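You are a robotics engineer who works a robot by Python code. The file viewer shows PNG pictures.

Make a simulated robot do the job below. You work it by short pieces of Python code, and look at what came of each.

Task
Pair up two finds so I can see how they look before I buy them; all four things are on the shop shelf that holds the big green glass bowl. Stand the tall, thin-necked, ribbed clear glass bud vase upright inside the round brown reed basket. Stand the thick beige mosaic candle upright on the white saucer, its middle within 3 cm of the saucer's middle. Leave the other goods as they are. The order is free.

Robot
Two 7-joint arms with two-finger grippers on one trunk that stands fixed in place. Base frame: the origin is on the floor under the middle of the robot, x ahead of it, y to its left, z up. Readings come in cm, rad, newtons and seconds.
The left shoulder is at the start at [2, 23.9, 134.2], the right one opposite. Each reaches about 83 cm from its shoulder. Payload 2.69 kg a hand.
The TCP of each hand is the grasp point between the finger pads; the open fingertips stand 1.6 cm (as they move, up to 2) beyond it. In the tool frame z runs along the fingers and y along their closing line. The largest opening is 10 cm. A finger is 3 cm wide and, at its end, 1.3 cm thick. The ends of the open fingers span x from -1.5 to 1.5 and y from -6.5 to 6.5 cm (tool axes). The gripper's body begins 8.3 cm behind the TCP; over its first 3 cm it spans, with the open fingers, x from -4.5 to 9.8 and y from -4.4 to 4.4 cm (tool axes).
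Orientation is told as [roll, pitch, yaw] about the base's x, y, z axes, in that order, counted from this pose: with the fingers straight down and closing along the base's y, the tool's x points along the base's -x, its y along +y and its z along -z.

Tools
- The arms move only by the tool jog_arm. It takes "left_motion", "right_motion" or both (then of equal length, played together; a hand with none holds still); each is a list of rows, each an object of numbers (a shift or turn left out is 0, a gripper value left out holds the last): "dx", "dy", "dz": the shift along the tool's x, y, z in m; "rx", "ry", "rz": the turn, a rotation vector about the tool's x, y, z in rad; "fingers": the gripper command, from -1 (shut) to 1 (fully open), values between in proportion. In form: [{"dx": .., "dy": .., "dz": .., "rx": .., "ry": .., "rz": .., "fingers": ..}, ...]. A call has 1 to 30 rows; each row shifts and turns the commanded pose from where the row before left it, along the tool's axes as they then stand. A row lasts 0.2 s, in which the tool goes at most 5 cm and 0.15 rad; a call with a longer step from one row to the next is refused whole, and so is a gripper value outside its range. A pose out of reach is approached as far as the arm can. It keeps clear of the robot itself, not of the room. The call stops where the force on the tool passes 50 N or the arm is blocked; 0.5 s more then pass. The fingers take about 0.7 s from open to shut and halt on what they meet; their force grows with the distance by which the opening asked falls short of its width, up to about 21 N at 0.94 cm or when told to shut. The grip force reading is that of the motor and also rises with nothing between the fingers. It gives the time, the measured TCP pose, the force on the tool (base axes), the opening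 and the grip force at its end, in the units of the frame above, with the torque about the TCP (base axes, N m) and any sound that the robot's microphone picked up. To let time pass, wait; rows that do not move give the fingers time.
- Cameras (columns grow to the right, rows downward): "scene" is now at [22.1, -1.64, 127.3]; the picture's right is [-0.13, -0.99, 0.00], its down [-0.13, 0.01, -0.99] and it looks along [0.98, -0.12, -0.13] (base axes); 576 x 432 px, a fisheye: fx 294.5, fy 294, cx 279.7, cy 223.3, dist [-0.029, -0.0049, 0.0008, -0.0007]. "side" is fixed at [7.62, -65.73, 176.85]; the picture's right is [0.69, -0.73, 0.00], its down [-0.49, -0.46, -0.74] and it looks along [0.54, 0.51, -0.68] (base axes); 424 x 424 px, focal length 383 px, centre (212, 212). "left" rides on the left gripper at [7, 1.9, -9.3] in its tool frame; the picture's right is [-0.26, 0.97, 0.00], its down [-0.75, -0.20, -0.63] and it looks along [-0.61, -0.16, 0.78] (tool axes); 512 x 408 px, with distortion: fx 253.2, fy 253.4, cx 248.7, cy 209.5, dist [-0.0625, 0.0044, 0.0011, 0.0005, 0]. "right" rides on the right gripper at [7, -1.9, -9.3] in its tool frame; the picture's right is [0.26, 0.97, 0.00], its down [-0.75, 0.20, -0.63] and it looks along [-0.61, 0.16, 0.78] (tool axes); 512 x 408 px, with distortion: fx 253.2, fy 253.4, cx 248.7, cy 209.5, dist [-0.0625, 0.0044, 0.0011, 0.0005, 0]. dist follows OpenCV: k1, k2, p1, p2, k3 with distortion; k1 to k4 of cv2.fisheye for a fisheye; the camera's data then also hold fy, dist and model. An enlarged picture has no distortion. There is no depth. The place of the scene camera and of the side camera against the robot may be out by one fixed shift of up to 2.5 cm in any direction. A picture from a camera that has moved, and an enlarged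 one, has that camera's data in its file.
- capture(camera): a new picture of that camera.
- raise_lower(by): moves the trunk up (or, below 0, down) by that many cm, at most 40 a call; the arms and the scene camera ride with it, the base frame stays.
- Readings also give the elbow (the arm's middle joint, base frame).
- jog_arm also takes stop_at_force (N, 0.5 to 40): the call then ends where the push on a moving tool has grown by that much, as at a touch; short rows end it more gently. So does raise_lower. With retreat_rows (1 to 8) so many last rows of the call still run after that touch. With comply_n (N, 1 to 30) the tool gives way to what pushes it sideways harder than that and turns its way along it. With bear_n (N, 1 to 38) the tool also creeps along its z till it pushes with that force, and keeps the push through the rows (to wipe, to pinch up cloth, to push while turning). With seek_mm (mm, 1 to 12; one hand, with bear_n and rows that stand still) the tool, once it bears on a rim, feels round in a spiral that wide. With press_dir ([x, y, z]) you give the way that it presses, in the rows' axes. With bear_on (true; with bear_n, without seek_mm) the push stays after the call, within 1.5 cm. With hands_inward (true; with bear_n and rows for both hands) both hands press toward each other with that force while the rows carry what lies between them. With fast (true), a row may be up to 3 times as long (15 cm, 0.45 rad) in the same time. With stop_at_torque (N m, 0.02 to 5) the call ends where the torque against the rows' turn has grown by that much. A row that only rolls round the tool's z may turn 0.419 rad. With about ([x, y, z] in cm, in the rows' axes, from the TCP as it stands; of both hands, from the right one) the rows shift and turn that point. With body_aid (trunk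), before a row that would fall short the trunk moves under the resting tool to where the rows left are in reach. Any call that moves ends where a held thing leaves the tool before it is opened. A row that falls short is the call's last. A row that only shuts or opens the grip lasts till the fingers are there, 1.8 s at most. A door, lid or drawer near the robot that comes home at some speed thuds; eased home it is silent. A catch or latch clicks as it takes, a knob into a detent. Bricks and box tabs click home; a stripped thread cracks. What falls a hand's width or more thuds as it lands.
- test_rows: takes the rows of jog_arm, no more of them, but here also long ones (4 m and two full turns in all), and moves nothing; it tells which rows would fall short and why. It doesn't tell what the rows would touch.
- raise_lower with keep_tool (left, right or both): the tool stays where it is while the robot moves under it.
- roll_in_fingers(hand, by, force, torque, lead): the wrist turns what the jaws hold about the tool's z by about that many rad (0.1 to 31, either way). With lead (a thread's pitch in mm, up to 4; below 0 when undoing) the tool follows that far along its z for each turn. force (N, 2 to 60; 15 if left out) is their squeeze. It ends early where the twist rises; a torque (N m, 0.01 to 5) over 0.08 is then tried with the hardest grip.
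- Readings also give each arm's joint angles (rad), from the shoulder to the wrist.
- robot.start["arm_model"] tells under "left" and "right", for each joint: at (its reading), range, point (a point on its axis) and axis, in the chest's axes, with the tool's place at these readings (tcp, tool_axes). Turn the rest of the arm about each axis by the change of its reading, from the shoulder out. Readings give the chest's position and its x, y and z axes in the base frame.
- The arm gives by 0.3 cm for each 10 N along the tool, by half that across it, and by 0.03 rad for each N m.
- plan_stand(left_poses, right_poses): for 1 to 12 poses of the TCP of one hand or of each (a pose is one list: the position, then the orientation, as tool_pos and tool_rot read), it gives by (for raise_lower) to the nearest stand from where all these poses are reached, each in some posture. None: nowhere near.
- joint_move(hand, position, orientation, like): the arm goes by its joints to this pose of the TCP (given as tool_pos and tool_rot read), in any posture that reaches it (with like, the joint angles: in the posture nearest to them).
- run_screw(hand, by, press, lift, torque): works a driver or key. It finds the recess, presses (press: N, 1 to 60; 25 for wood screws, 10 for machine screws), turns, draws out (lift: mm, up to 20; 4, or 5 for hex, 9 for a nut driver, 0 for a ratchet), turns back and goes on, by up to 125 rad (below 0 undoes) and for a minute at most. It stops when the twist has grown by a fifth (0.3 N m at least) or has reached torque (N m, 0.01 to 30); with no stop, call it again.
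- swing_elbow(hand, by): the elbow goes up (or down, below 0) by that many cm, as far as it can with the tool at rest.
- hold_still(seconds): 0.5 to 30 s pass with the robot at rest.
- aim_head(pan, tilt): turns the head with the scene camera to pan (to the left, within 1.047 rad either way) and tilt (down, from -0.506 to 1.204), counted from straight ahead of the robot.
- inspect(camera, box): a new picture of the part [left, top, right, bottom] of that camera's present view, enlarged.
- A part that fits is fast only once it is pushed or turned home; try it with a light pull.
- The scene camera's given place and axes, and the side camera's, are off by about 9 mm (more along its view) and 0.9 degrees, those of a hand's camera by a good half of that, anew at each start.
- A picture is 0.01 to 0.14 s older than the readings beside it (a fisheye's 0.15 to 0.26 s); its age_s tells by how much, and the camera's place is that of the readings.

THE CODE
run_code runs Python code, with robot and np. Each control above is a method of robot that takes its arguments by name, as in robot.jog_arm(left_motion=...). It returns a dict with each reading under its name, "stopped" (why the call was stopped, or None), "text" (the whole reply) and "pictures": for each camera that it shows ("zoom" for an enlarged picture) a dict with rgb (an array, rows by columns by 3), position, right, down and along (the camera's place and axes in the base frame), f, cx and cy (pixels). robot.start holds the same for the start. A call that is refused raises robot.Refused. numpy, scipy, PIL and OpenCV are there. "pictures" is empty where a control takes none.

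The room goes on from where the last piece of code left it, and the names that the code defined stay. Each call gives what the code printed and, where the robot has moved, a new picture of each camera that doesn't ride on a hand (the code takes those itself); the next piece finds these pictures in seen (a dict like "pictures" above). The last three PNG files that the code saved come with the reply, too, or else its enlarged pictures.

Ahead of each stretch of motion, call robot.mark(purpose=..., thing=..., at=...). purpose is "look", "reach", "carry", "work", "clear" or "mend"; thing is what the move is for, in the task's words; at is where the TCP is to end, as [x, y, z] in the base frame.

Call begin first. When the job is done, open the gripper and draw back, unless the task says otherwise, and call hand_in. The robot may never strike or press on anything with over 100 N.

Request:
begin()

```text
The code runs in /workdir/runs/start0.
time: 0.0
left_tool_pos: [44.45, 10.85, 134.43]
left_tool_rot: [0.003, 0.002, -0.001]
left_wrist_force: [0.3, 0.5, 0.1]
left_ft_torque: [0.0, 0.01, 0.01]
left_gripper_width: 9.98
left_gripper_force: 0.0
left_joint angles: [2.796, -0.003, 0.405, 1.618, -0.15, -1.192, 0.436]
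left_elbow: [15.48, 22.7, 163.4]
right_tool_pos: [43.49, -28.57, 135.81]
right_tool_rot: [0.0, 0.001, 0.002]
right_wrist_force: [1.0, -0.8, -0.7]
right_ft_torque: [0.01, 0.01, 0.03]
right_gripper_width: 10.01
right_gripper_force: 0.0
right_joint angles: [2.913, 0.051, -0.094, 1.702, -0.026, -1.192, -0.094]
right_elbow: [12.28, -25.83, 164.81]
trunk travel left (down, up): [-56.8, 12.2]
chest position: [2.25, -0.01, 134.03]
chest axes: [[0.9999, -0.0002, -0.0172], [0.0002, 1.0, 0.0], [0.0172, 0.0, 0.9999]]
head pan, tilt: [-0.126, 0.115]
at 0 s; pictures: scene, side
```

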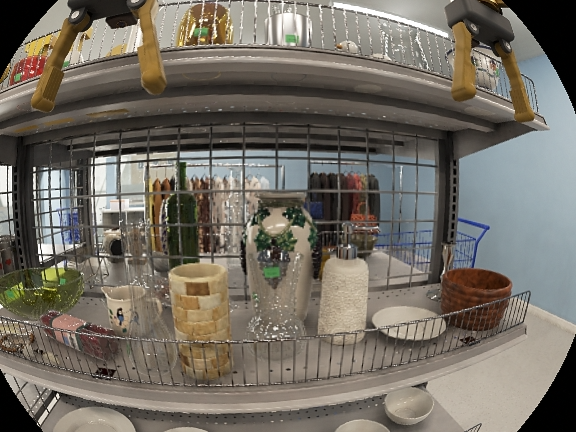

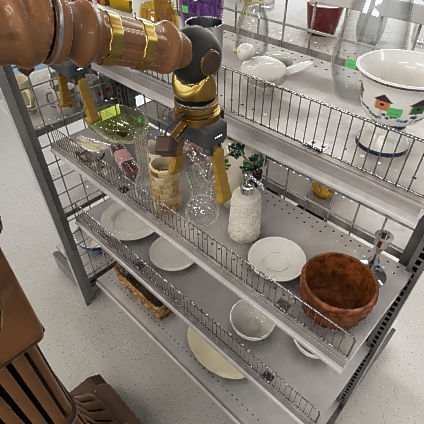

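```python
import numpy as np, cv2
from PIL import Image
print(robot.start.keys())
for k,v in robot.start['pictures'].items():
    print(k,{a:b for a,b in v.items() if a!='rgb'})
print(robot.start['arm_model'])
z1=robot.inspect(camera='scene',box=[0,190,250,400])
z2=robot.inspect(camera='scene',box=[150,160,400,400])
z3=robot.inspect(camera='scene',box=[340,220,550,380])
for z in (z1,z2,z3):
    print(z['text'])
    v=z['pictures']['zoom']
    print({a:b for a,b in v.items() if a!='rgb'}, v['rgb'].shape)
```

```text
dict_keys(['stopped', 'text', 'time', 'left_tool_pos', 'left_tool_rot', 'left_wrist_force', 'left_ft_torque', 'left_gripper_width', 'left_gripper_force', 'left_joint angles', 'left_elbow', 'right_tool_pos', 'right_tool_rot', 'right_wrist_force', 'right_ft_torque', 'right_gripper_width', 'right_gripper_force', 'right_joint angles', 'right_elbow', 'trunk travel left (down, up)', 'chest position', 'chest axes', 'head pan, tilt', 'pictures', 'arm_model'])
scene {'position': array([ 22.1 ,  -1.64, 127.3 ]), 'right': array([-0.1258, -0.9921,  0.0021]), 'down': array([-0.1304,  0.0144, -0.9914]), 'along': array([ 0.9835, -0.1249, -0.1312]), 'f': 294.5, 'cx': 279.7, 'cy': 223.3, 'fy': 294.0, 'dist': array([-0.029 , -0.0049,  0.0008, -0.0007]), 'model': 'fisheye', 'age_s': 0.201}
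right {'position': array([ 36.53, -30.34, 145.17]), 'right': array([-0.2584,  0.966 ,  0.0016]), 'down': array([0.7517, 0.2001, 0.6285]), 'along': array([ 0.6068,  0.1636, -0.7778]), 'f': 253.2, 'cx': 248.7, 'cy': 209.5, 'fy': 253.4, 'dist': array([-0.0625,  0.0044,  0.0011,  0.0005,  0.    ]), 'model': 'radial', 'age_s': 0.051}
left {'position': array([ 37.54,  12.88, 143.72]), 'right': array([0.2583, 0.9661, 0.0032]), 'down': array([ 0.7509, -0.2028,  0.6285]), 'along': array([ 0.6078, -0.16  , -0.7778]), 'f': 253.2, 'cx': 248.7, 'cy': 209.5, 'fy': 253.4, 'dist': array([-0.0625,  0.0044,  0.0011,  0.0005,  0.    ]), 'model': 'radial', 'age_s': 0.031}
side {'position': array([  7.62, -65.73, 176.85]), 'right': array([ 0.6882, -0.7255,  0.    ]), 'down': array([-0.4901, -0.4649, -0.7374]), 'along': array([ 0.535 ,  0.5075, -0.6755]), 'f': 383.1, 'cx': 212.0, 'cy': 212.0, 'age_s': 0.037}
{'left': {'at': [2.79654, -0.00279, 0.40457, 1.61827, -0.14975, -1.19258, 0.43703], 'range': [[-1.15192, 2.96706], [-0.40143, 2.56563], [-2.56563, 2.56563], [0.03491, 2.51327], [-2.86234, 2.86234], [-2.00713, 2.00713], [-3.00197, 3.00197]], 'point': [[-0.32, 16.98, 0.04], [-0.32, 23.88, 0.04], [2.8, 23.86, 9.2], [12.64, 22.63, 29.68], [21.84, 18.82, 29.19], [39.12, 10.87, 22.27], [39.3, 10.88, 16.78]], 'axis': [[0.0, -1.0, 0.0], [-0.9467, 0.0, 0.322], [-0.322, 0.0028, -0.9467], [0.3734, 0.9193, -0.1243], [-0.8537, 0.393, 0.3416], [-0.4234, -0.9058, -0.016], [-0.0335, -0.002, 0.9994]], 'slides': [False, False, False, False, False, False, False], 'tcp': [39.81, 10.91, 1.79], 'tool_axes': [[-0.9994, 0.0005, -0.0335], [0.0004, 1.0, 0.002], [0.0335, 0.002, -0.9994]]}, 'right': {'at': [2.91295, 0.05061, -0.09442, 1.70082, -0.02688, -1.19258, -0.0939], 'range': [[-1.15192, 2.96706], [-0.40143, 2.56563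], [-2.56563, 2.56563], [0.03491, 2.51327], [-2.86234, 2.86234], [-2.00713, 2.00713], [-3.00197, 3.00197]], 'point': [[-0.32, -16.98, 0.04], [-0.32, -23.88, 0.04], [1.71, -24.37, 9.49], [9.32, -25.79, 30.89], [19.23, -26.8, 30.45], [38.19, -28.56, 23.6], [38.37, -28.55, 18.11]], 'axis': [[0.0, -1.0, 0.0], [0.9777, 0.0, -0.2098], [0.2095, -0.0505, 0.9765], [0.1028, 0.9943, 0.0294], [0.937, -0.0869, -0.3384], [-0.0938, -0.9956, -0.0041], [0.0333, 0.0009, -0.9994]], 'slides': [False, False, False, False, False, False, False], 'tcp': [38.87, -28.54, 3.12], 'tool_axes': [[-0.9994, 0.0001, -0.0333], [0.0, 1.0, 0.0009], [0.0333, 0.0009, -0.9994]]}}
0.84 times; it has an f, cx and cy of its own
{'position': array([ 22.1 ,  -1.64, 127.3 ]), 'right': array([-0.1258, -0.9921,  0.0021]), 'down': array([-0.1304,  0.0144, -0.9914]), 'along': array([ 0.9835, -0.1249, -0.1312]), 'f': 247.8, 'cx': 531.2, 'cy': 44.4, 'age_s': 0.201} (576, 576, 3)
1.82 times; it has an f, cx and cy of its own
{'position': array([ 22.1 ,  -1.64, 127.3 ]), 'right': array([-0.1258, -0.9921,  0.0021]), 'down': array([-0.1304,  0.0144, -0.9914]), 'along': array([ 0.9835, -0.1249, -0.1312]), 'f': 536.7, 'cx': 300.6, 'cy': 146.0, 'age_s': 0.201} (576, 576, 3)
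1.28 times; it has an f, cx and cy of its own
{'position': array([ 22.1 ,  -1.64, 127.3 ]), 'right': array([-0.1258, -0.9921,  0.0021]), 'down': array([-0.1304,  0.0144, -0.9914]), 'along': array([ 0.9835, -0.1249, -0.1312]), 'f': 376.4, 'cx': -78.5, 'cy': 101.0, 'age_s': 0.201} (576, 576, 3)
at 0 s; pictures: 002_zoom.png, 003_zoom.png, 004_zoom.png
```

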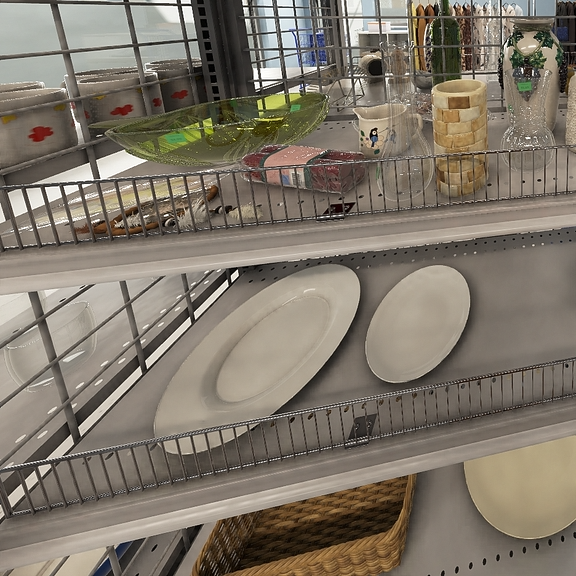

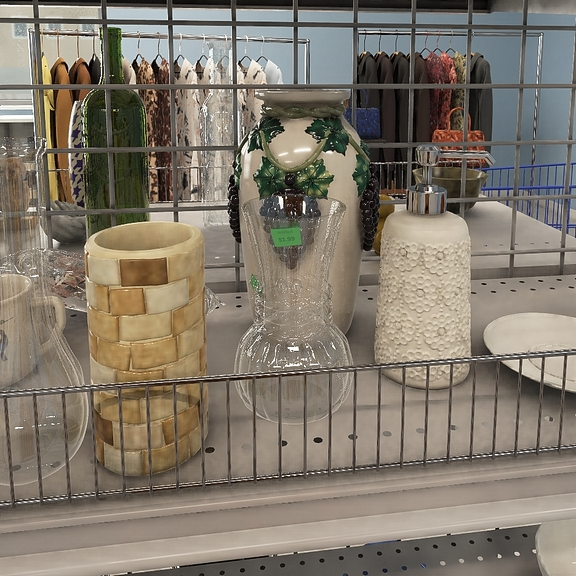

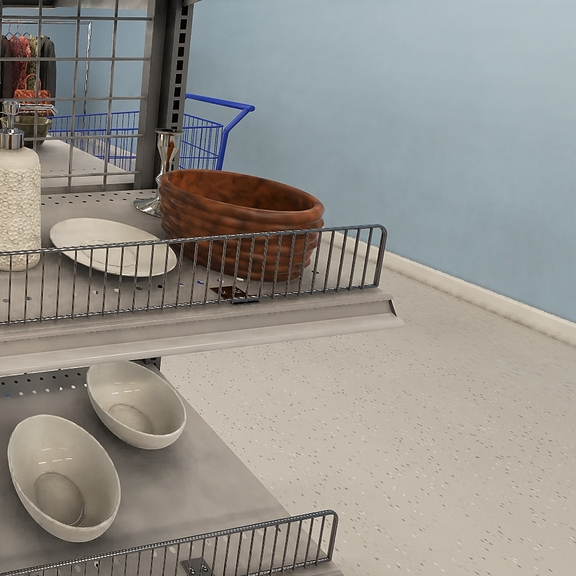

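```python
S0=dict(robot.start['pictures'])
def save(p,name,s=1):
    im=Image.fromarray(p['rgb'] if isinstance(p,dict) else p)
    if s!=1: im=im.resize((int(im.width*s),int(im.height*s)),Image.LANCZOS)
    im.save(name)
def zoom(cam,box):
    z=robot.inspect(camera=cam,box=box)
    v=z['pictures']['zoom']
    print(z['text'],{a:b for a,b in v.items() if a in('f','cx','cy')}, v['rgb'].shape)
    return v
Z={}
Z['sc_mid']=z2['pictures']['zoom'];Z['sc_r']=z3['pictures']['zoom']
Z['sc_vase']=zoom('scene',[95,200,245,390]); save(Z['sc_vase'],'a.png',1.7)
save(S0['left'],'b.png',2); save(S0['right'],'c.png',2)
```

```text
2.21 times; it has an f, cx and cy of its own {'f': 652.3, 'cx': 611.4, 'cy': 60.8} (576, 576, 3)
at 0 s; pictures: a.png, b.png, c.png
```

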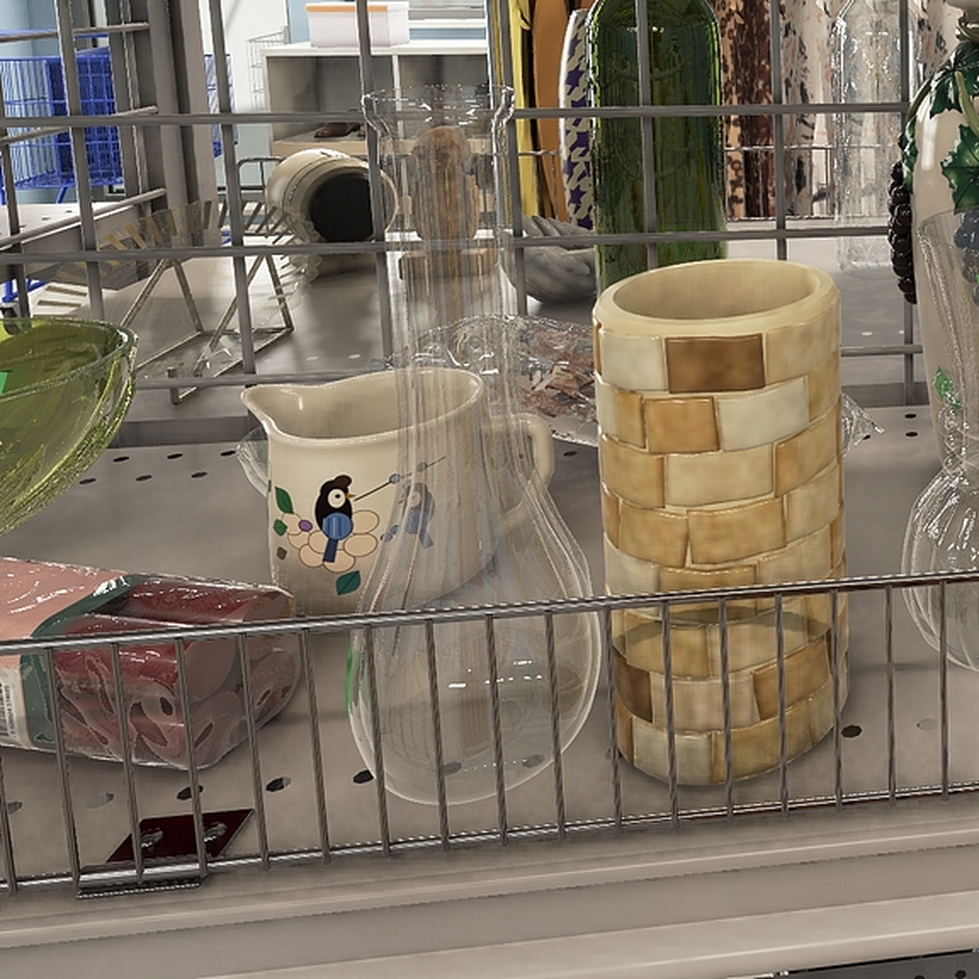

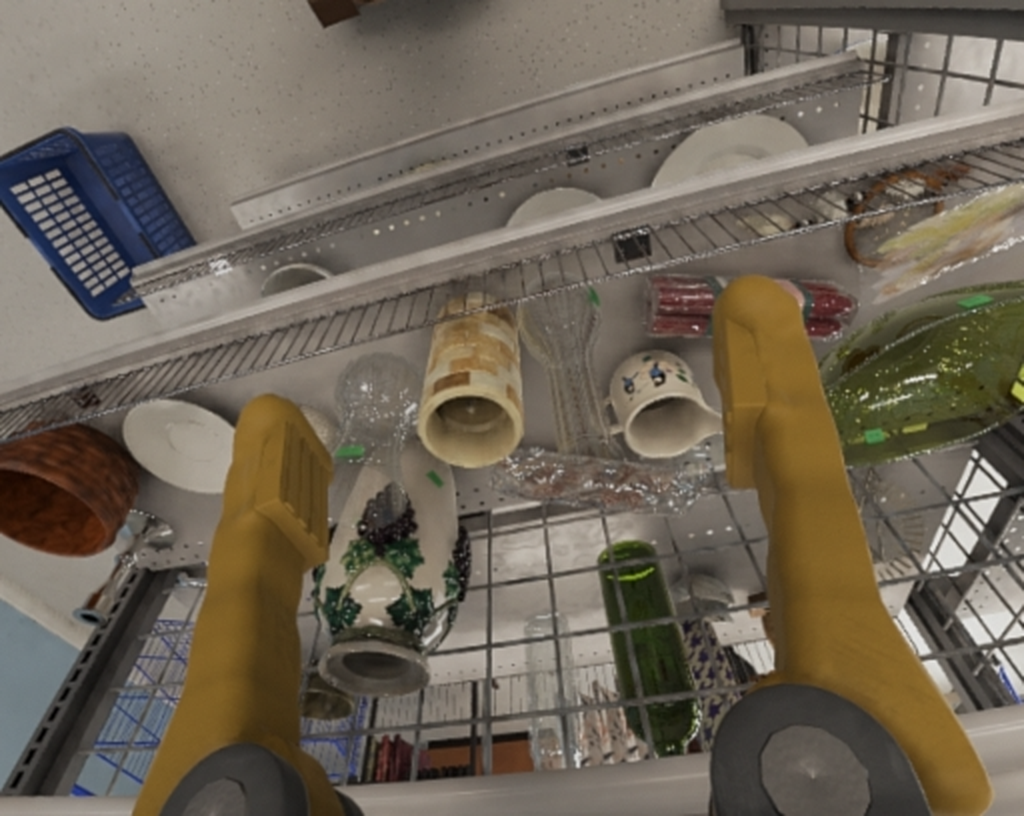

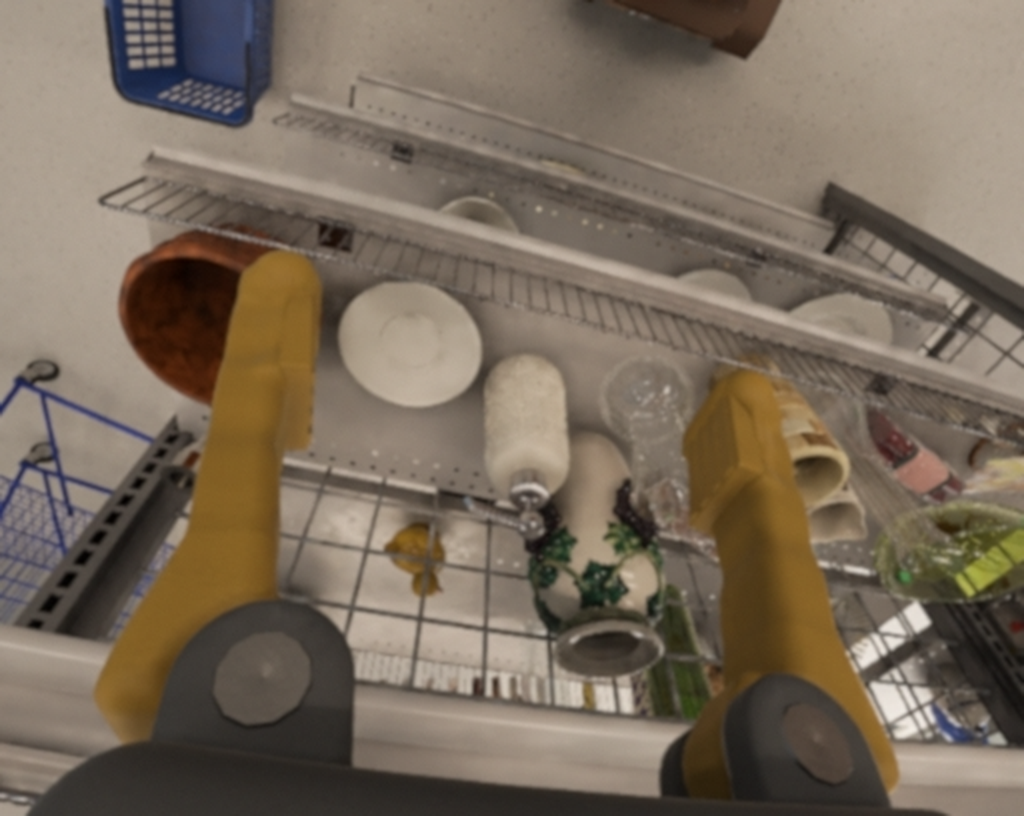

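```python
Z['l_c']=zoom('left',[190,115,330,255]); save(Z['l_c'],'a.png',2)
Z['side_c']=zoom('side',[100,100,240,240]); save(Z['side_c'],'b.png',2)
Z['side_b']=zoom('side',[225,195,405,375]); save(Z['side_b'],'c.png',2)
```

```text
2.89 times; it has an f, cx and cy of its own {'f': 731.6, 'cx': 222.5, 'cy': 277.3} (410, 512, 3)
3.03 times; it has an f, cx and cy of its own {'f': 1160.3, 'cx': 339.2, 'cy': 339.2} (424, 424, 3)
2.36 times; it has an f, cx and cy of its own {'f': 902.4, 'cx': -30.6, 'cy': 40.0} (424, 424, 3)
at 0 s; pictures: a.png, b.png, c.png
```

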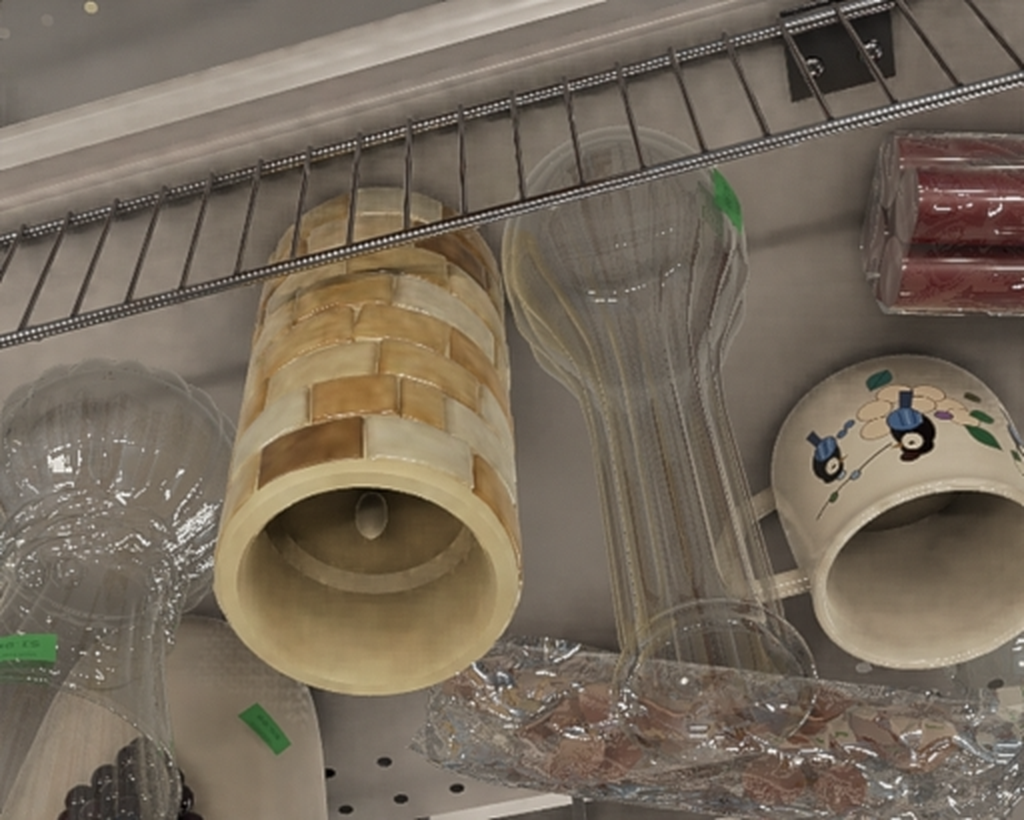

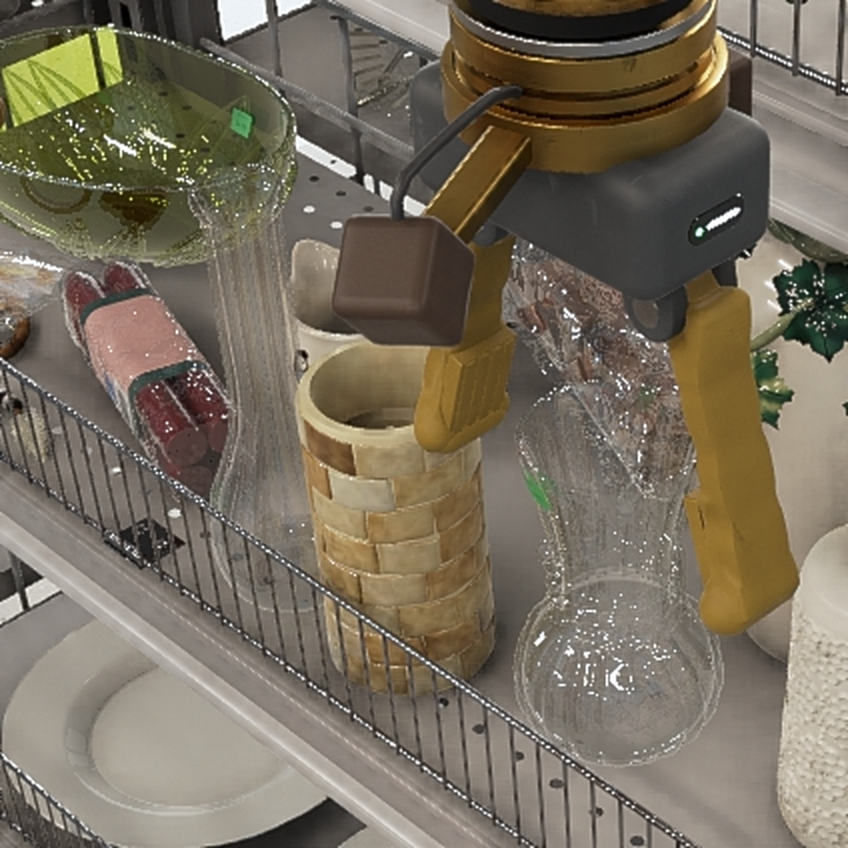

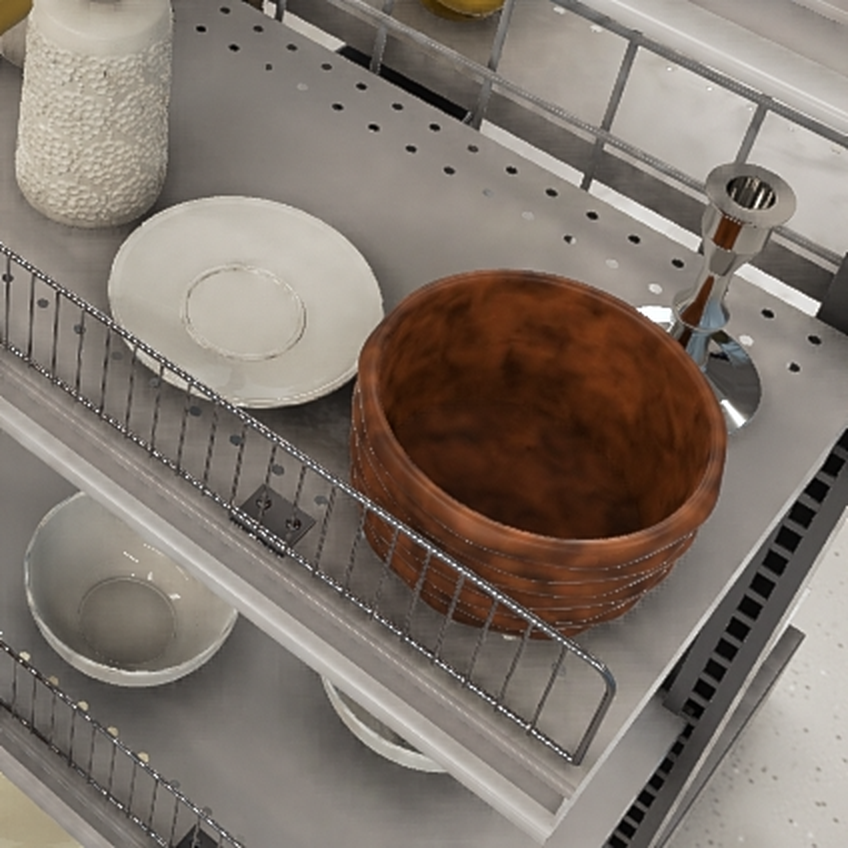

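```python
Z['r_b']=zoom('right',[40,65,260,215]); save(Z['r_b'],'a.png',2)
Z['sc_b']=zoom('scene',[365,255,540,355]); save(Z['sc_b'],'b.png',2)
Z['l_b']=zoom('left',[0,175,140,300]); save(Z['l_b'],'c.png',2)
```

```text
2.17 times; it has an f, cx and cy of its own {'f': 549.8, 'cx': 486.8, 'cy': 367.3} (410, 512, 3)
1.66 times; it has an f, cx and cy of its own {'f': 488.9, 'cx': -147.0, 'cy': 77.3} (576, 576, 3)
3.05 times; it has an f, cx and cy of its own {'f': 771.4, 'cx': 832.4, 'cy': 113.5} (410, 512, 3)
at 0 s; pictures: a.png, b.png, c.png
```

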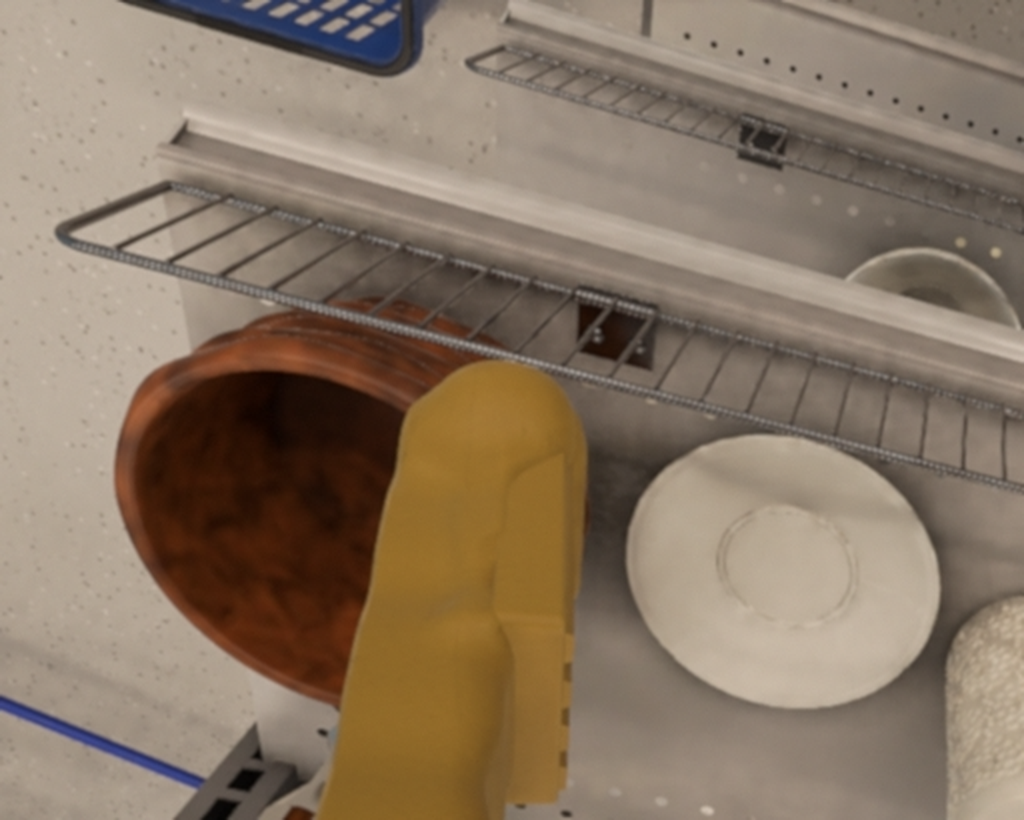

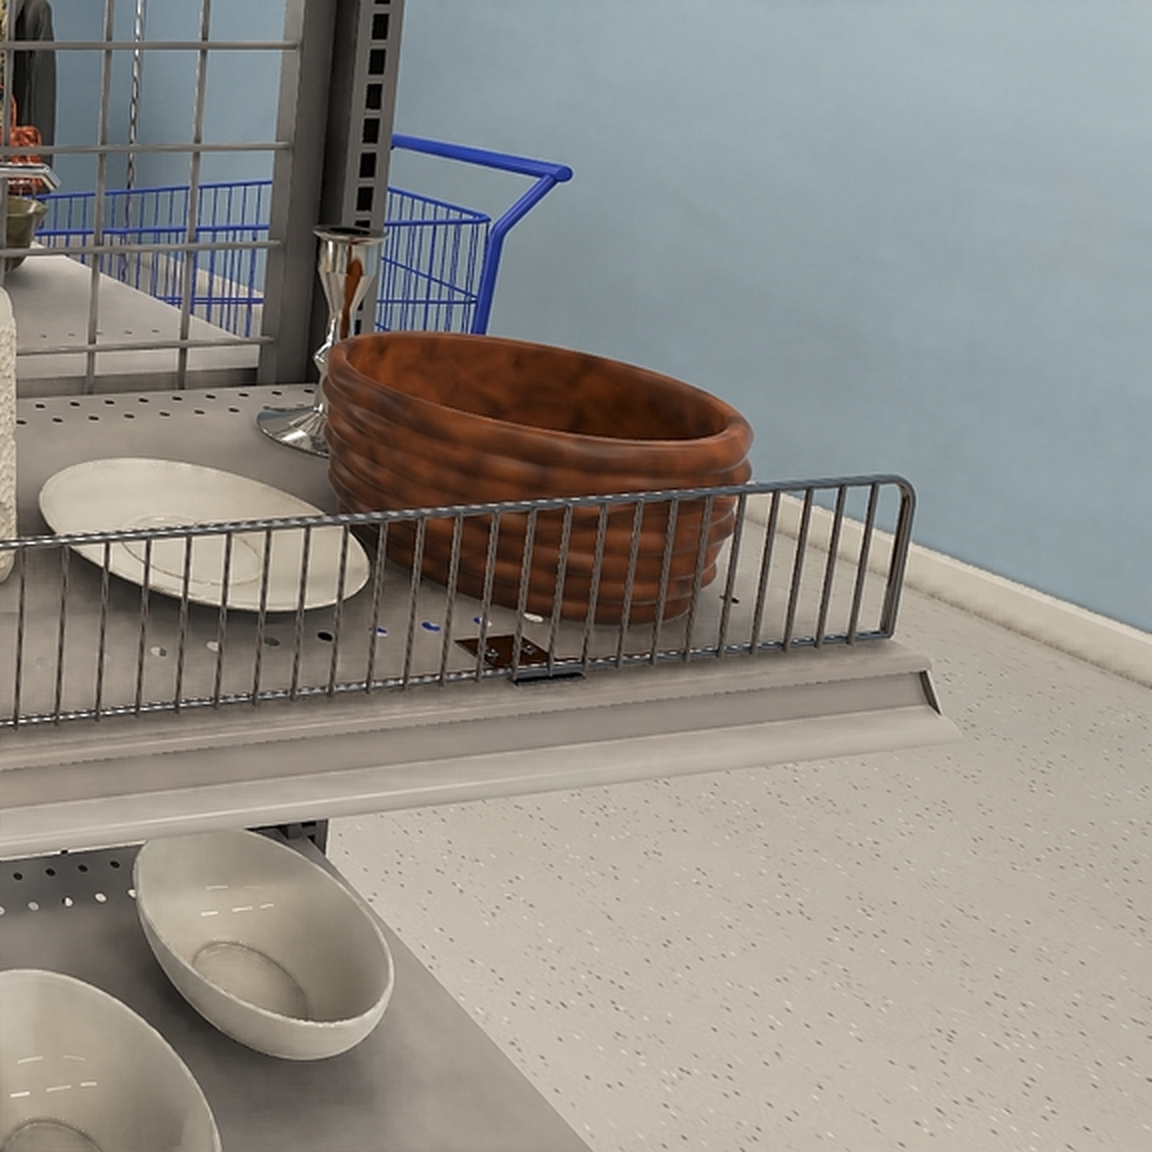

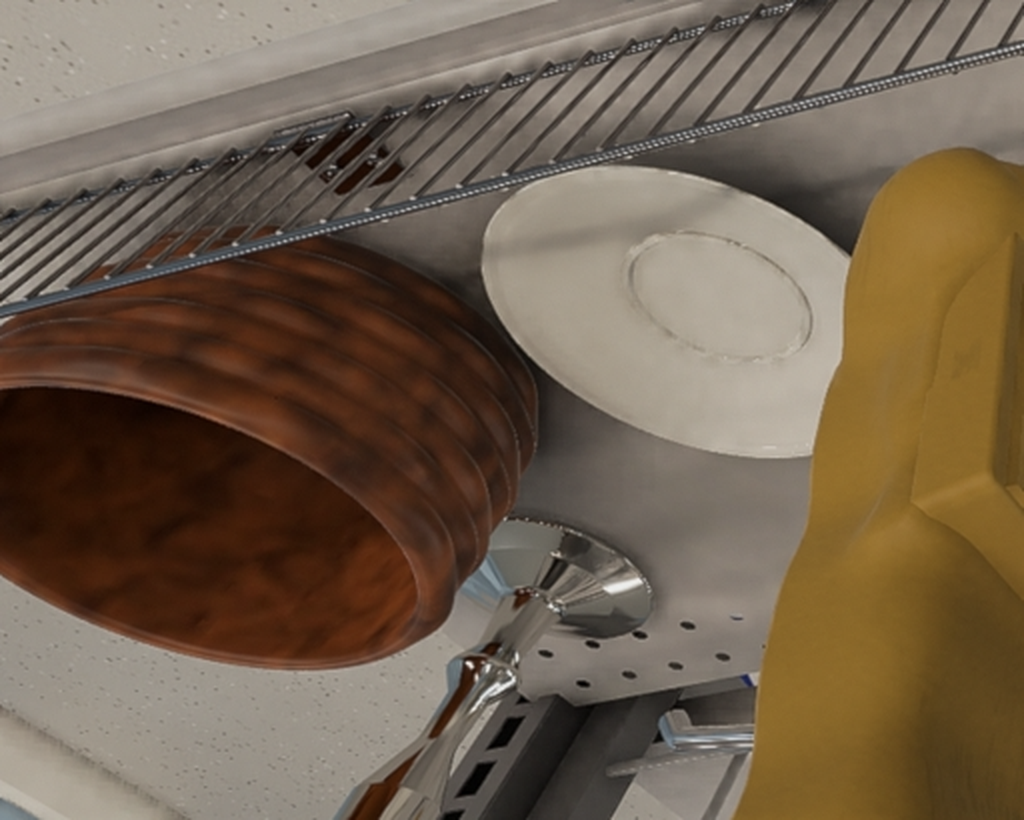

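```python
from scipy.spatial.transform import Rotation as Rot
from scipy.optimize import least_squares
def camR(p): return np.array([p['right'],p['down'],p['along']]).T
def norm_xy(p,uv):
    uv=np.array(uv,float).reshape(-1,1,2)
    K=np.array([[p['f'],0,p['cx']],[0,p.get('fy',p['f']),p['cy']],[0,0,1.]])
    if p.get('model')=='fisheye': xy=cv2.fisheye.undistortPoints(uv,K,np.array(p['dist']))
    elif 'dist' in p: xy=cv2.undistortPoints(uv,K,np.array(p['dist']))
    else: xy=cv2.undistortPoints(uv,K,None)
    return xy.reshape(-1,2)
def ray(p,uv):
    xy=norm_xy(p,uv)[0]; d=camR(p)@np.array([xy[0],xy[1],1]); return np.array(p['position'],float),d/np.linalg.norm(d)
def proj(p,X):
    X=np.array(X,float).reshape(-1,3); c=(X-p['position'])@camR(p)
    K=np.array([[p['f'],0,p['cx']],[0,p.get('fy',p['f']),p['cy']],[0,0,1.]])
    if p.get('model')=='fisheye': uv=cv2.fisheye.projectPoints(c.reshape(-1,1,3),np.zeros(3),np.zeros(3),K,np.array(p['dist']))[0]
    elif 'dist' in p: uv=cv2.projectPoints(c,np.zeros(3),np.zeros(3),K,np.array(p['dist']))[0]
    else: return c[:,:2]/c[:,2:]*p['f']+[p['cx'],p['cy']]
    return uv.reshape(-1,2)
def tri(obs):
    A=np.zeros((3,3));b=np.zeros(3);rs=[ray(p,uv) for p,uv in obs]
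    for o,d in rs:
        M=np.eye(3)-np.outer(d,d);A+=M;b+=M@o
    X=np.linalg.solve(A,b)
    return X,[round(float(np.linalg.norm(np.cross(X-o,d))),2) for o,d in rs]
def onplane(p,uv,z,ax=2):
    o,d=ray(p,uv);return o+d*(z-o[ax])/d[ax]
SC={'sc_vase':1.7,'l_c':2,'side_c':2,'side_b':2,'r_b':2,'sc_b':2,'l_b':2,'sc_mid':1}
pts={
'saucer':{'r_b':(787,567),'l_b':(719,296),'side_b':(245,312),'sc_b':(190,551)},
'rs_r':{'r_b':(597,335),'l_b':(329,174),'side_b':(294,523),'sc_b':(529,648)},
'rs_l':{'r_b':(640,349),'l_b':(369,164),'side_b':(264,503),'sc_b':(491,654)},
'ls_r':{'l_c':(814,67),'sc_vase':(216,830)},
'ls_l':{'l_c':(871,48),'sc_vase':(150,836)},
't_tl':{'l_c':(362,457),'sc_vase':(667,337)},
't_bl':{'l_c':(363,418),'sc_vase':(668,391)},
't_tr':{'l_c':(259,487),'sc_vase':(762,336),'side_c':(354,446)},
't_br':{'l_c':(262,453),'sc_vase':(765,388),'side_c':(355,474)},
'ctop':{'l_c':(367,574),'sc_vase':(716,292),'side_c':(390,385)},
'vtop':{'l_c':(722,672),'sc_vase':(438,97),'side_c':(234,186)},
'fence_rb':{'r_b':(168,186),'side_b':(577,762),'sc_b':(890,636)},
'bird':{'l_c':(909,437),'sc_vase':(338,496)},
'stick':{'side_b':(750,192),'sc_b':(350,231)},
'lipcorner':{'r_b':(186,108),'side_b':(545,843),'sc_b':(962,738)},
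}
for k,o in pts.items():
    X,r=tri([(Z[n],np.array(uv)/SC[n]) for n,uv in o.items()]);print(k,X.round(1),r)
```

```text
saucer [ 66.  -32.5  99.5] [1.35, 0.43, 0.93, 0.82]
rs_r [ 57.  -42.3  99.4] [1.46, 0.57, 0.88, 0.87]
rs_l [ 57.  -40.5  99.3] [1.37, 0.49, 0.84, 0.77]
ls_r [ 56.   19.5 100.6] [0.05, 0.05]
ls_l [ 55.8  21.2 100.8] [0.08, 0.08]
t_tl [ 56.3   5.8 115.5] [0.19, 0.19]
t_bl [ 56.3   5.8 113.8] [0.14, 0.14]
t_tr [ 57.9   2.7 114.5] [0.66, 0.55, 0.54]
t_br [ 57.9   2.7 112.8] [0.56, 0.42, 0.45]
ctop [ 61.4   4.6 114.9] [0.96, 0.69, 0.78]
vtop [ 60.2  13.  122.2] [0.98, 0.63, 0.87]
fence_rb [ 55.1 -58.7  99.8] [1.58, 1.01, 0.84]
bird [ 65.9  20.2 106.5] [0.0, 0.0]
stick [ 79.5 -52.1 113.6] [0.39, 0.39]
lipcorner [ 52.8 -59.4  96.6] [1.46, 0.92, 0.82]
at 0 s; pictures: none, as the robot has not moved
```

```python
Z['sc_lf']=zoom('scene',[25,40,185,130]); save(Z['sc_lf'],'a.png',2)
Z['sc_rf']=zoom('scene',[430,50,560,150]); save(Z['sc_rf'],'b.png',2)
Z['side_all']=zoom('side',[30,30,250,250]); save(Z['side_all'],'c.png',2.5)
SC.update(sc_lf=2,sc_rf=2,side_all=2.5)
```

```text
1.50 times; it has an f, cx and cy of its own {'f': 440.9, 'cx': 729.2, 'cy': 626.4} (576, 576, 3)
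1.05 times; it has an f, cx and cy of its own {'f': 309.5, 'cx': -88.0, 'cy': 663.6} (576, 576, 3)
1.93 times; it has an f, cx and cy of its own {'f': 738.4, 'cx': 350.8, 'cy': 350.8} (424, 424, 3)
at 0 s; pictures: a.png, b.png, c.png
```

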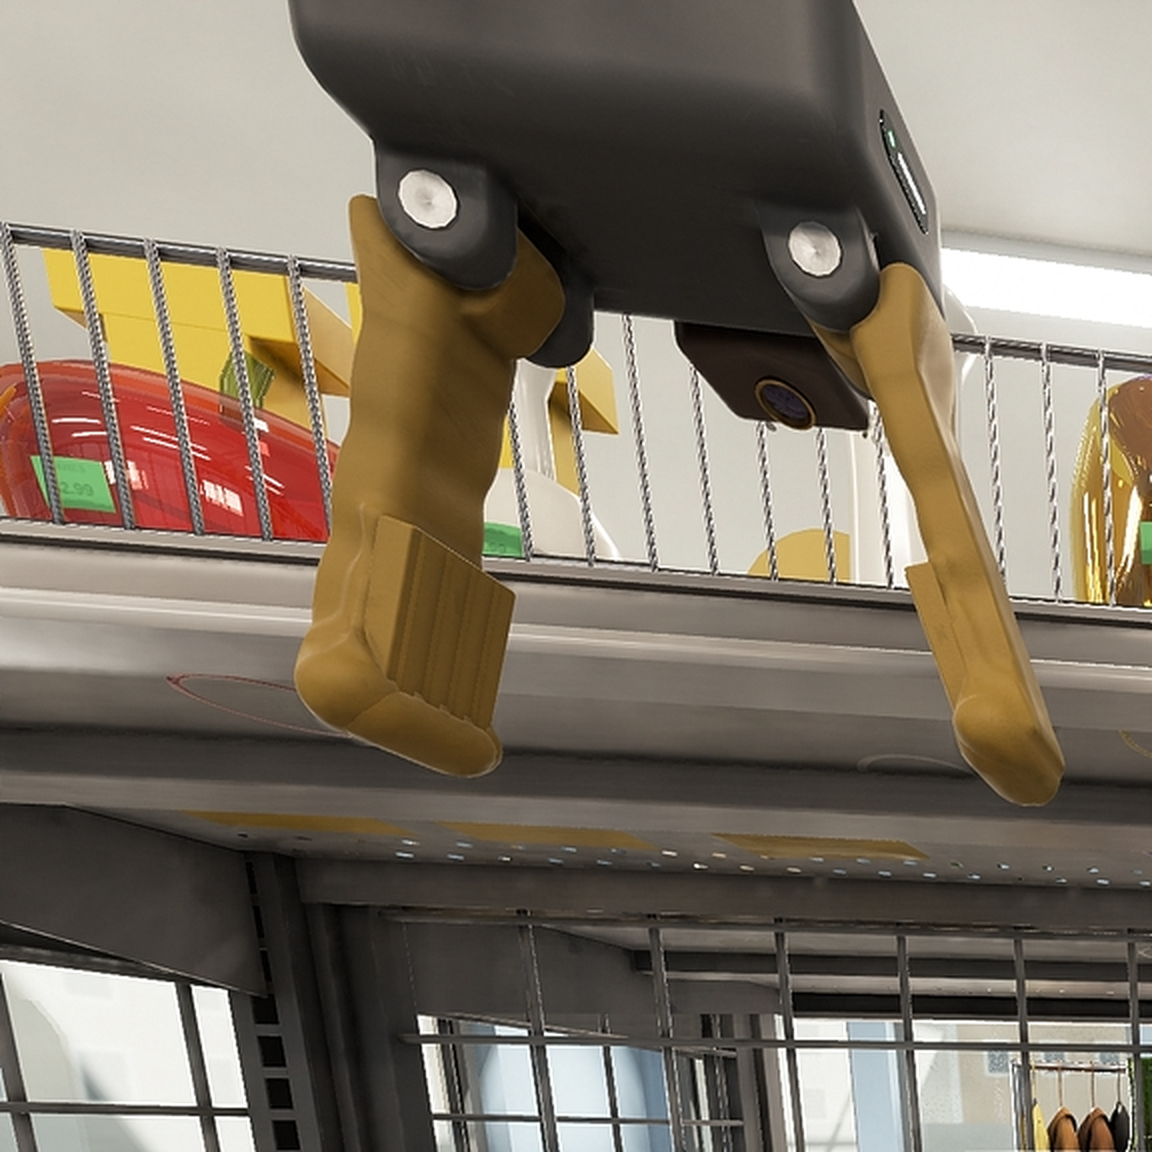

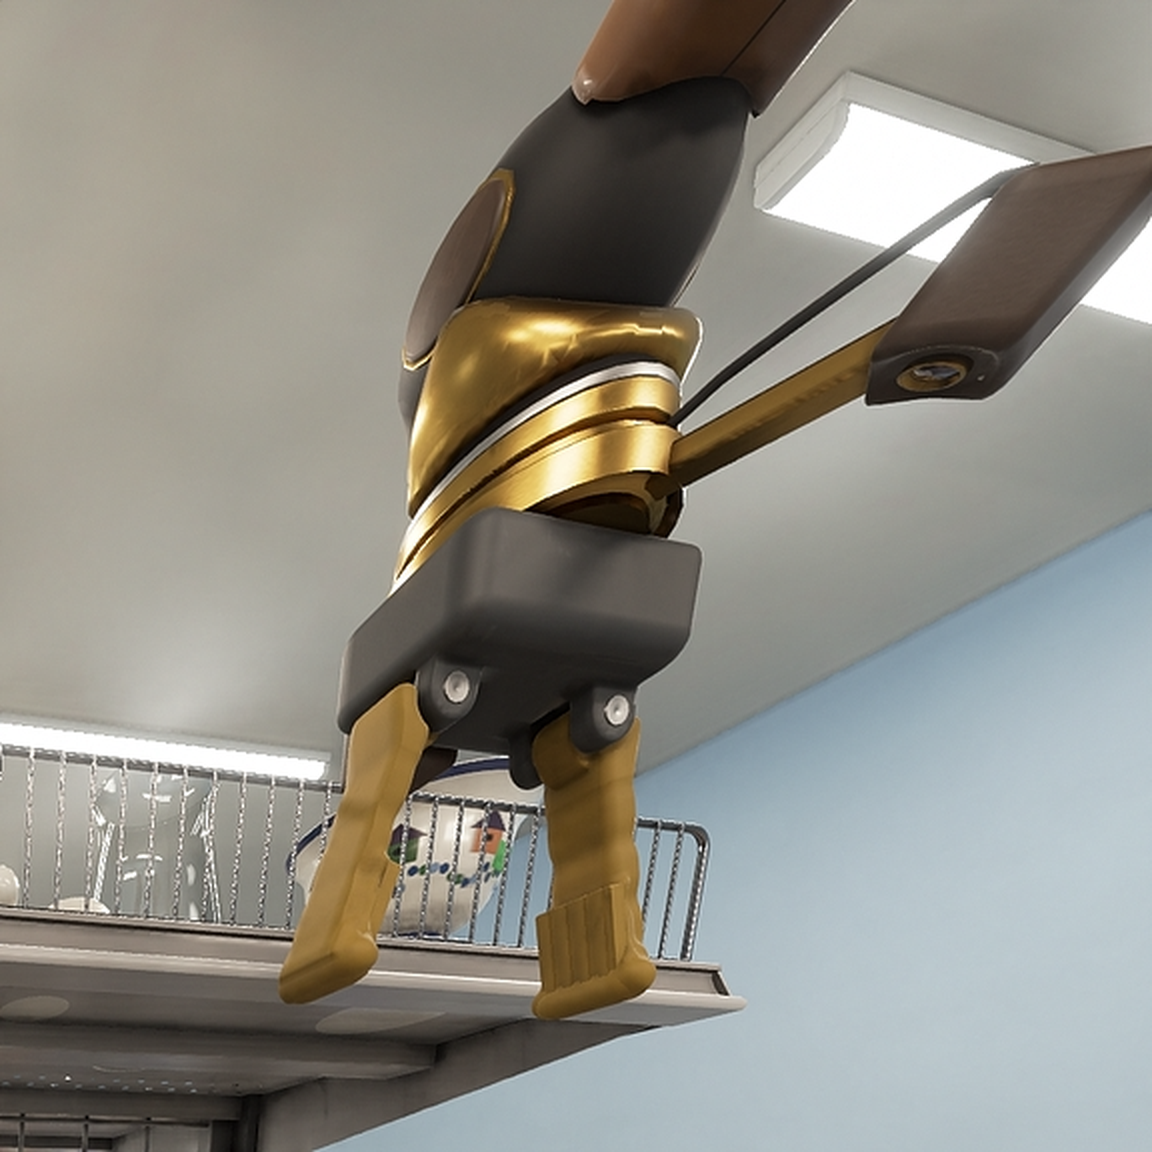

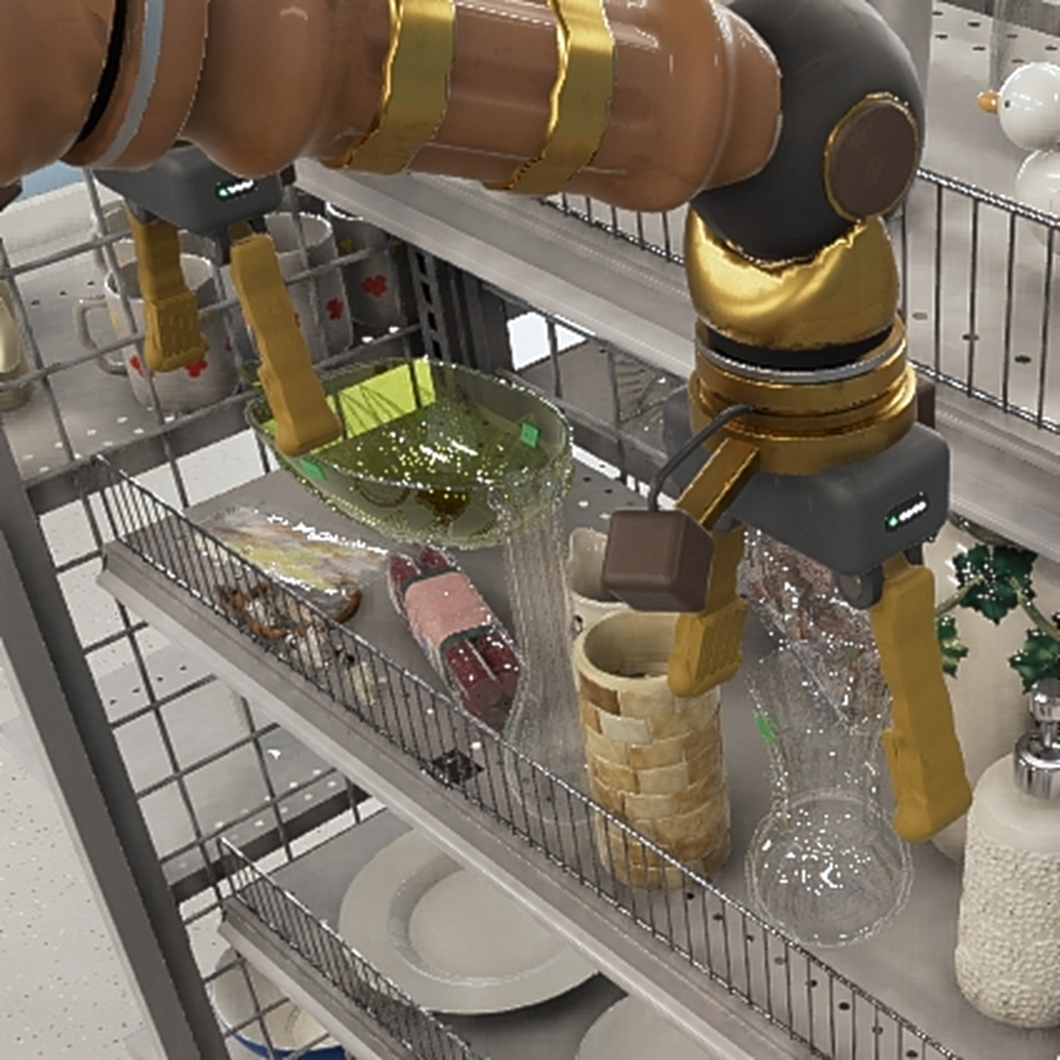

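```python
R0=np.diag([-1.,1,-1])
def toolR(rpy): return Rot.from_euler('xyz',rpy).as_matrix()@R0
def rpy_of(R): return Rot.from_matrix(R@R0.T).as_euler('xyz')
st=robot.start
TP={h:(np.array(st[h+'_tool_pos']),toolR(st[h+'_tool_rot'])) for h in('left','right')}
Z['l_0']=S0['left'];Z['r_0']=S0['right'];SC.update(l_0=2,r_0=2)
Z['sc_0']=S0['scene'];Z['side_0']=S0['side'];SC.update(sc_0=1,side_0=1)
def grp(n): return n.split('_')[0]
G=['sc','side','l','r']
fobs=[('sc_lf','left','tip',0,1,(405,716)),('sc_lf','left','tip',0,-1,(1012,755)),('sc_rf','right','tip',0,1,(327,971)),('sc_rf','right','tip',0,-1,(591,988)),
('side_all','left','tip',0,1,(177,352)),('side_all','left','tip',0,-1,(309,434)),('side_all','right','tip',0,1,(706,668)),('side_all','right','tip',0,-1,(933,808)),
('l_0','left','tip',.9,-1,(272,428)),('l_0','left','tip',.9,1,(760,318)),('r_0','right','tip',.9,-1,(280,292)),('r_0','right','tip',.9,1,(745,403)),
('sc_lf','left','pin',0,1,(427,198)),('sc_lf','left','pin',0,-1,(815,248)),('sc_rf','right','pin',0,1,(457,686)),('sc_rf','right','pin',0,-1,(617,709)),
('l_0','left','pin',0,1,(812,772)),('r_0','right','pin',0,-1,(262,678)),('r_0','right','pin',0,1,(818,742))]
def corr(p,c):
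    q=dict(p);R=camR(p);q['position']=np.array(p['position'])+R@c[:3];R=R@Rot.from_rotvec(c[3:]).as_matrix()
    q['right'],q['down'],q['along']=R.T;return q
names=[k for k in pts if k!='lipcorner']
X0=np.array([tri([(Z[n],np.array(uv)/SC[n]) for n,uv in pts[k].items()])[0] for k in names])
def ang(p,uv,X):
    o,d=ray(p,uv);v=X-o;return np.cross(v/np.linalg.norm(v),d)
def res(x):
    C=x[:24].reshape(4,6);pin=x[24:27];tip=x[27:29];X=x[29:].reshape(-1,3);r=[]
    P={n:corr(Z[n],C[G.index(grp(n))]) for n in SC}
    for i,g in enumerate(G):
        r+=list(C[i,:3]/(1.0 if i<2 else .35))+list(C[i,3:]/(.011 if i<2 else .006))
    for k,Xk in zip(names,X):
        for n,uv in pts[k].items(): r+=list(ang(P[n],np.array(uv)/SC[n],Xk)/(.003 if k in('ctop','vtop') else .0012))
    for n,h,t,xx,s,uv in fobs:
        loc=np.array([xx,s*tip[0],tip[1]]) if t=='tip' else pin*[1,s,1]
        r+=list(ang(P[n],np.array(uv)/SC[n],TP[h][0]+TP[h][1]@loc)/(.012 if n in('l_0','r_0') and t=='tip' else .004))
    r+=[(tip[0]-5.8)/.15,(tip[1]-.95)/.15]
    zz=[X[names.index(k)][2] for k in('rs_r','rs_l','ls_r','ls_l')];r+=list((zz-np.mean(zz))/.1)
    return np.array(r)
sol=least_squares(res,np.r_[np.zeros(24),2,2.5,-7,5.8,.95,X0.ravel()])
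C=sol.x[:24].reshape(4,6);print(C.round(3),sol.x[24:29].round(2),np.sqrt(np.mean(sol.fun**2)),np.abs(sol.fun).max())
W=dict(zip(names,sol.x[29:].reshape(-1,3)))
for k in W: print(k,W[k].round(2))
CC=dict(scene=C[0],side=C[1],left=C[2],right=C[3])
P={n:corr(Z[n],C[G.index(grp(n))]) for n in SC}
```

```text
[[ 0.211  1.874  0.657 -0.006  0.008  0.003]
 [ 0.506  0.406  1.003 -0.01  -0.01   0.002]
 [-0.261 -0.432  0.282 -0.002 -0.004  0.014]
 [-0.504  0.207 -0.127  0.003 -0.011 -0.009]] [ 1.31  3.2  -7.44  5.8   0.84] 0.5445682477335021 2.2907948649640693
saucer [ 65.83 -33.08  98.13]
rs_r [ 56.73 -42.86  98.05]
rs_l [ 56.79 -41.05  98.01]
ls_r [56.99 19.53 97.97]
ls_l [56.87 21.32 98.04]
t_tl [ 57.15   5.18 113.31]
t_bl [ 57.11   5.19 111.57]
t_tr [ 57.47   2.31 113.08]
t_br [ 57.52   2.25 111.37]
ctop [ 60.73   4.19 113.54]
vtop [ 59.92  12.6  120.58]
fence_rb [ 55.14 -59.48  98.24]
bird [ 67.72  20.28 103.65]
stick [ 78.82 -51.97 111.66]
at 0 s; pictures: none, as the robot has not moved
```

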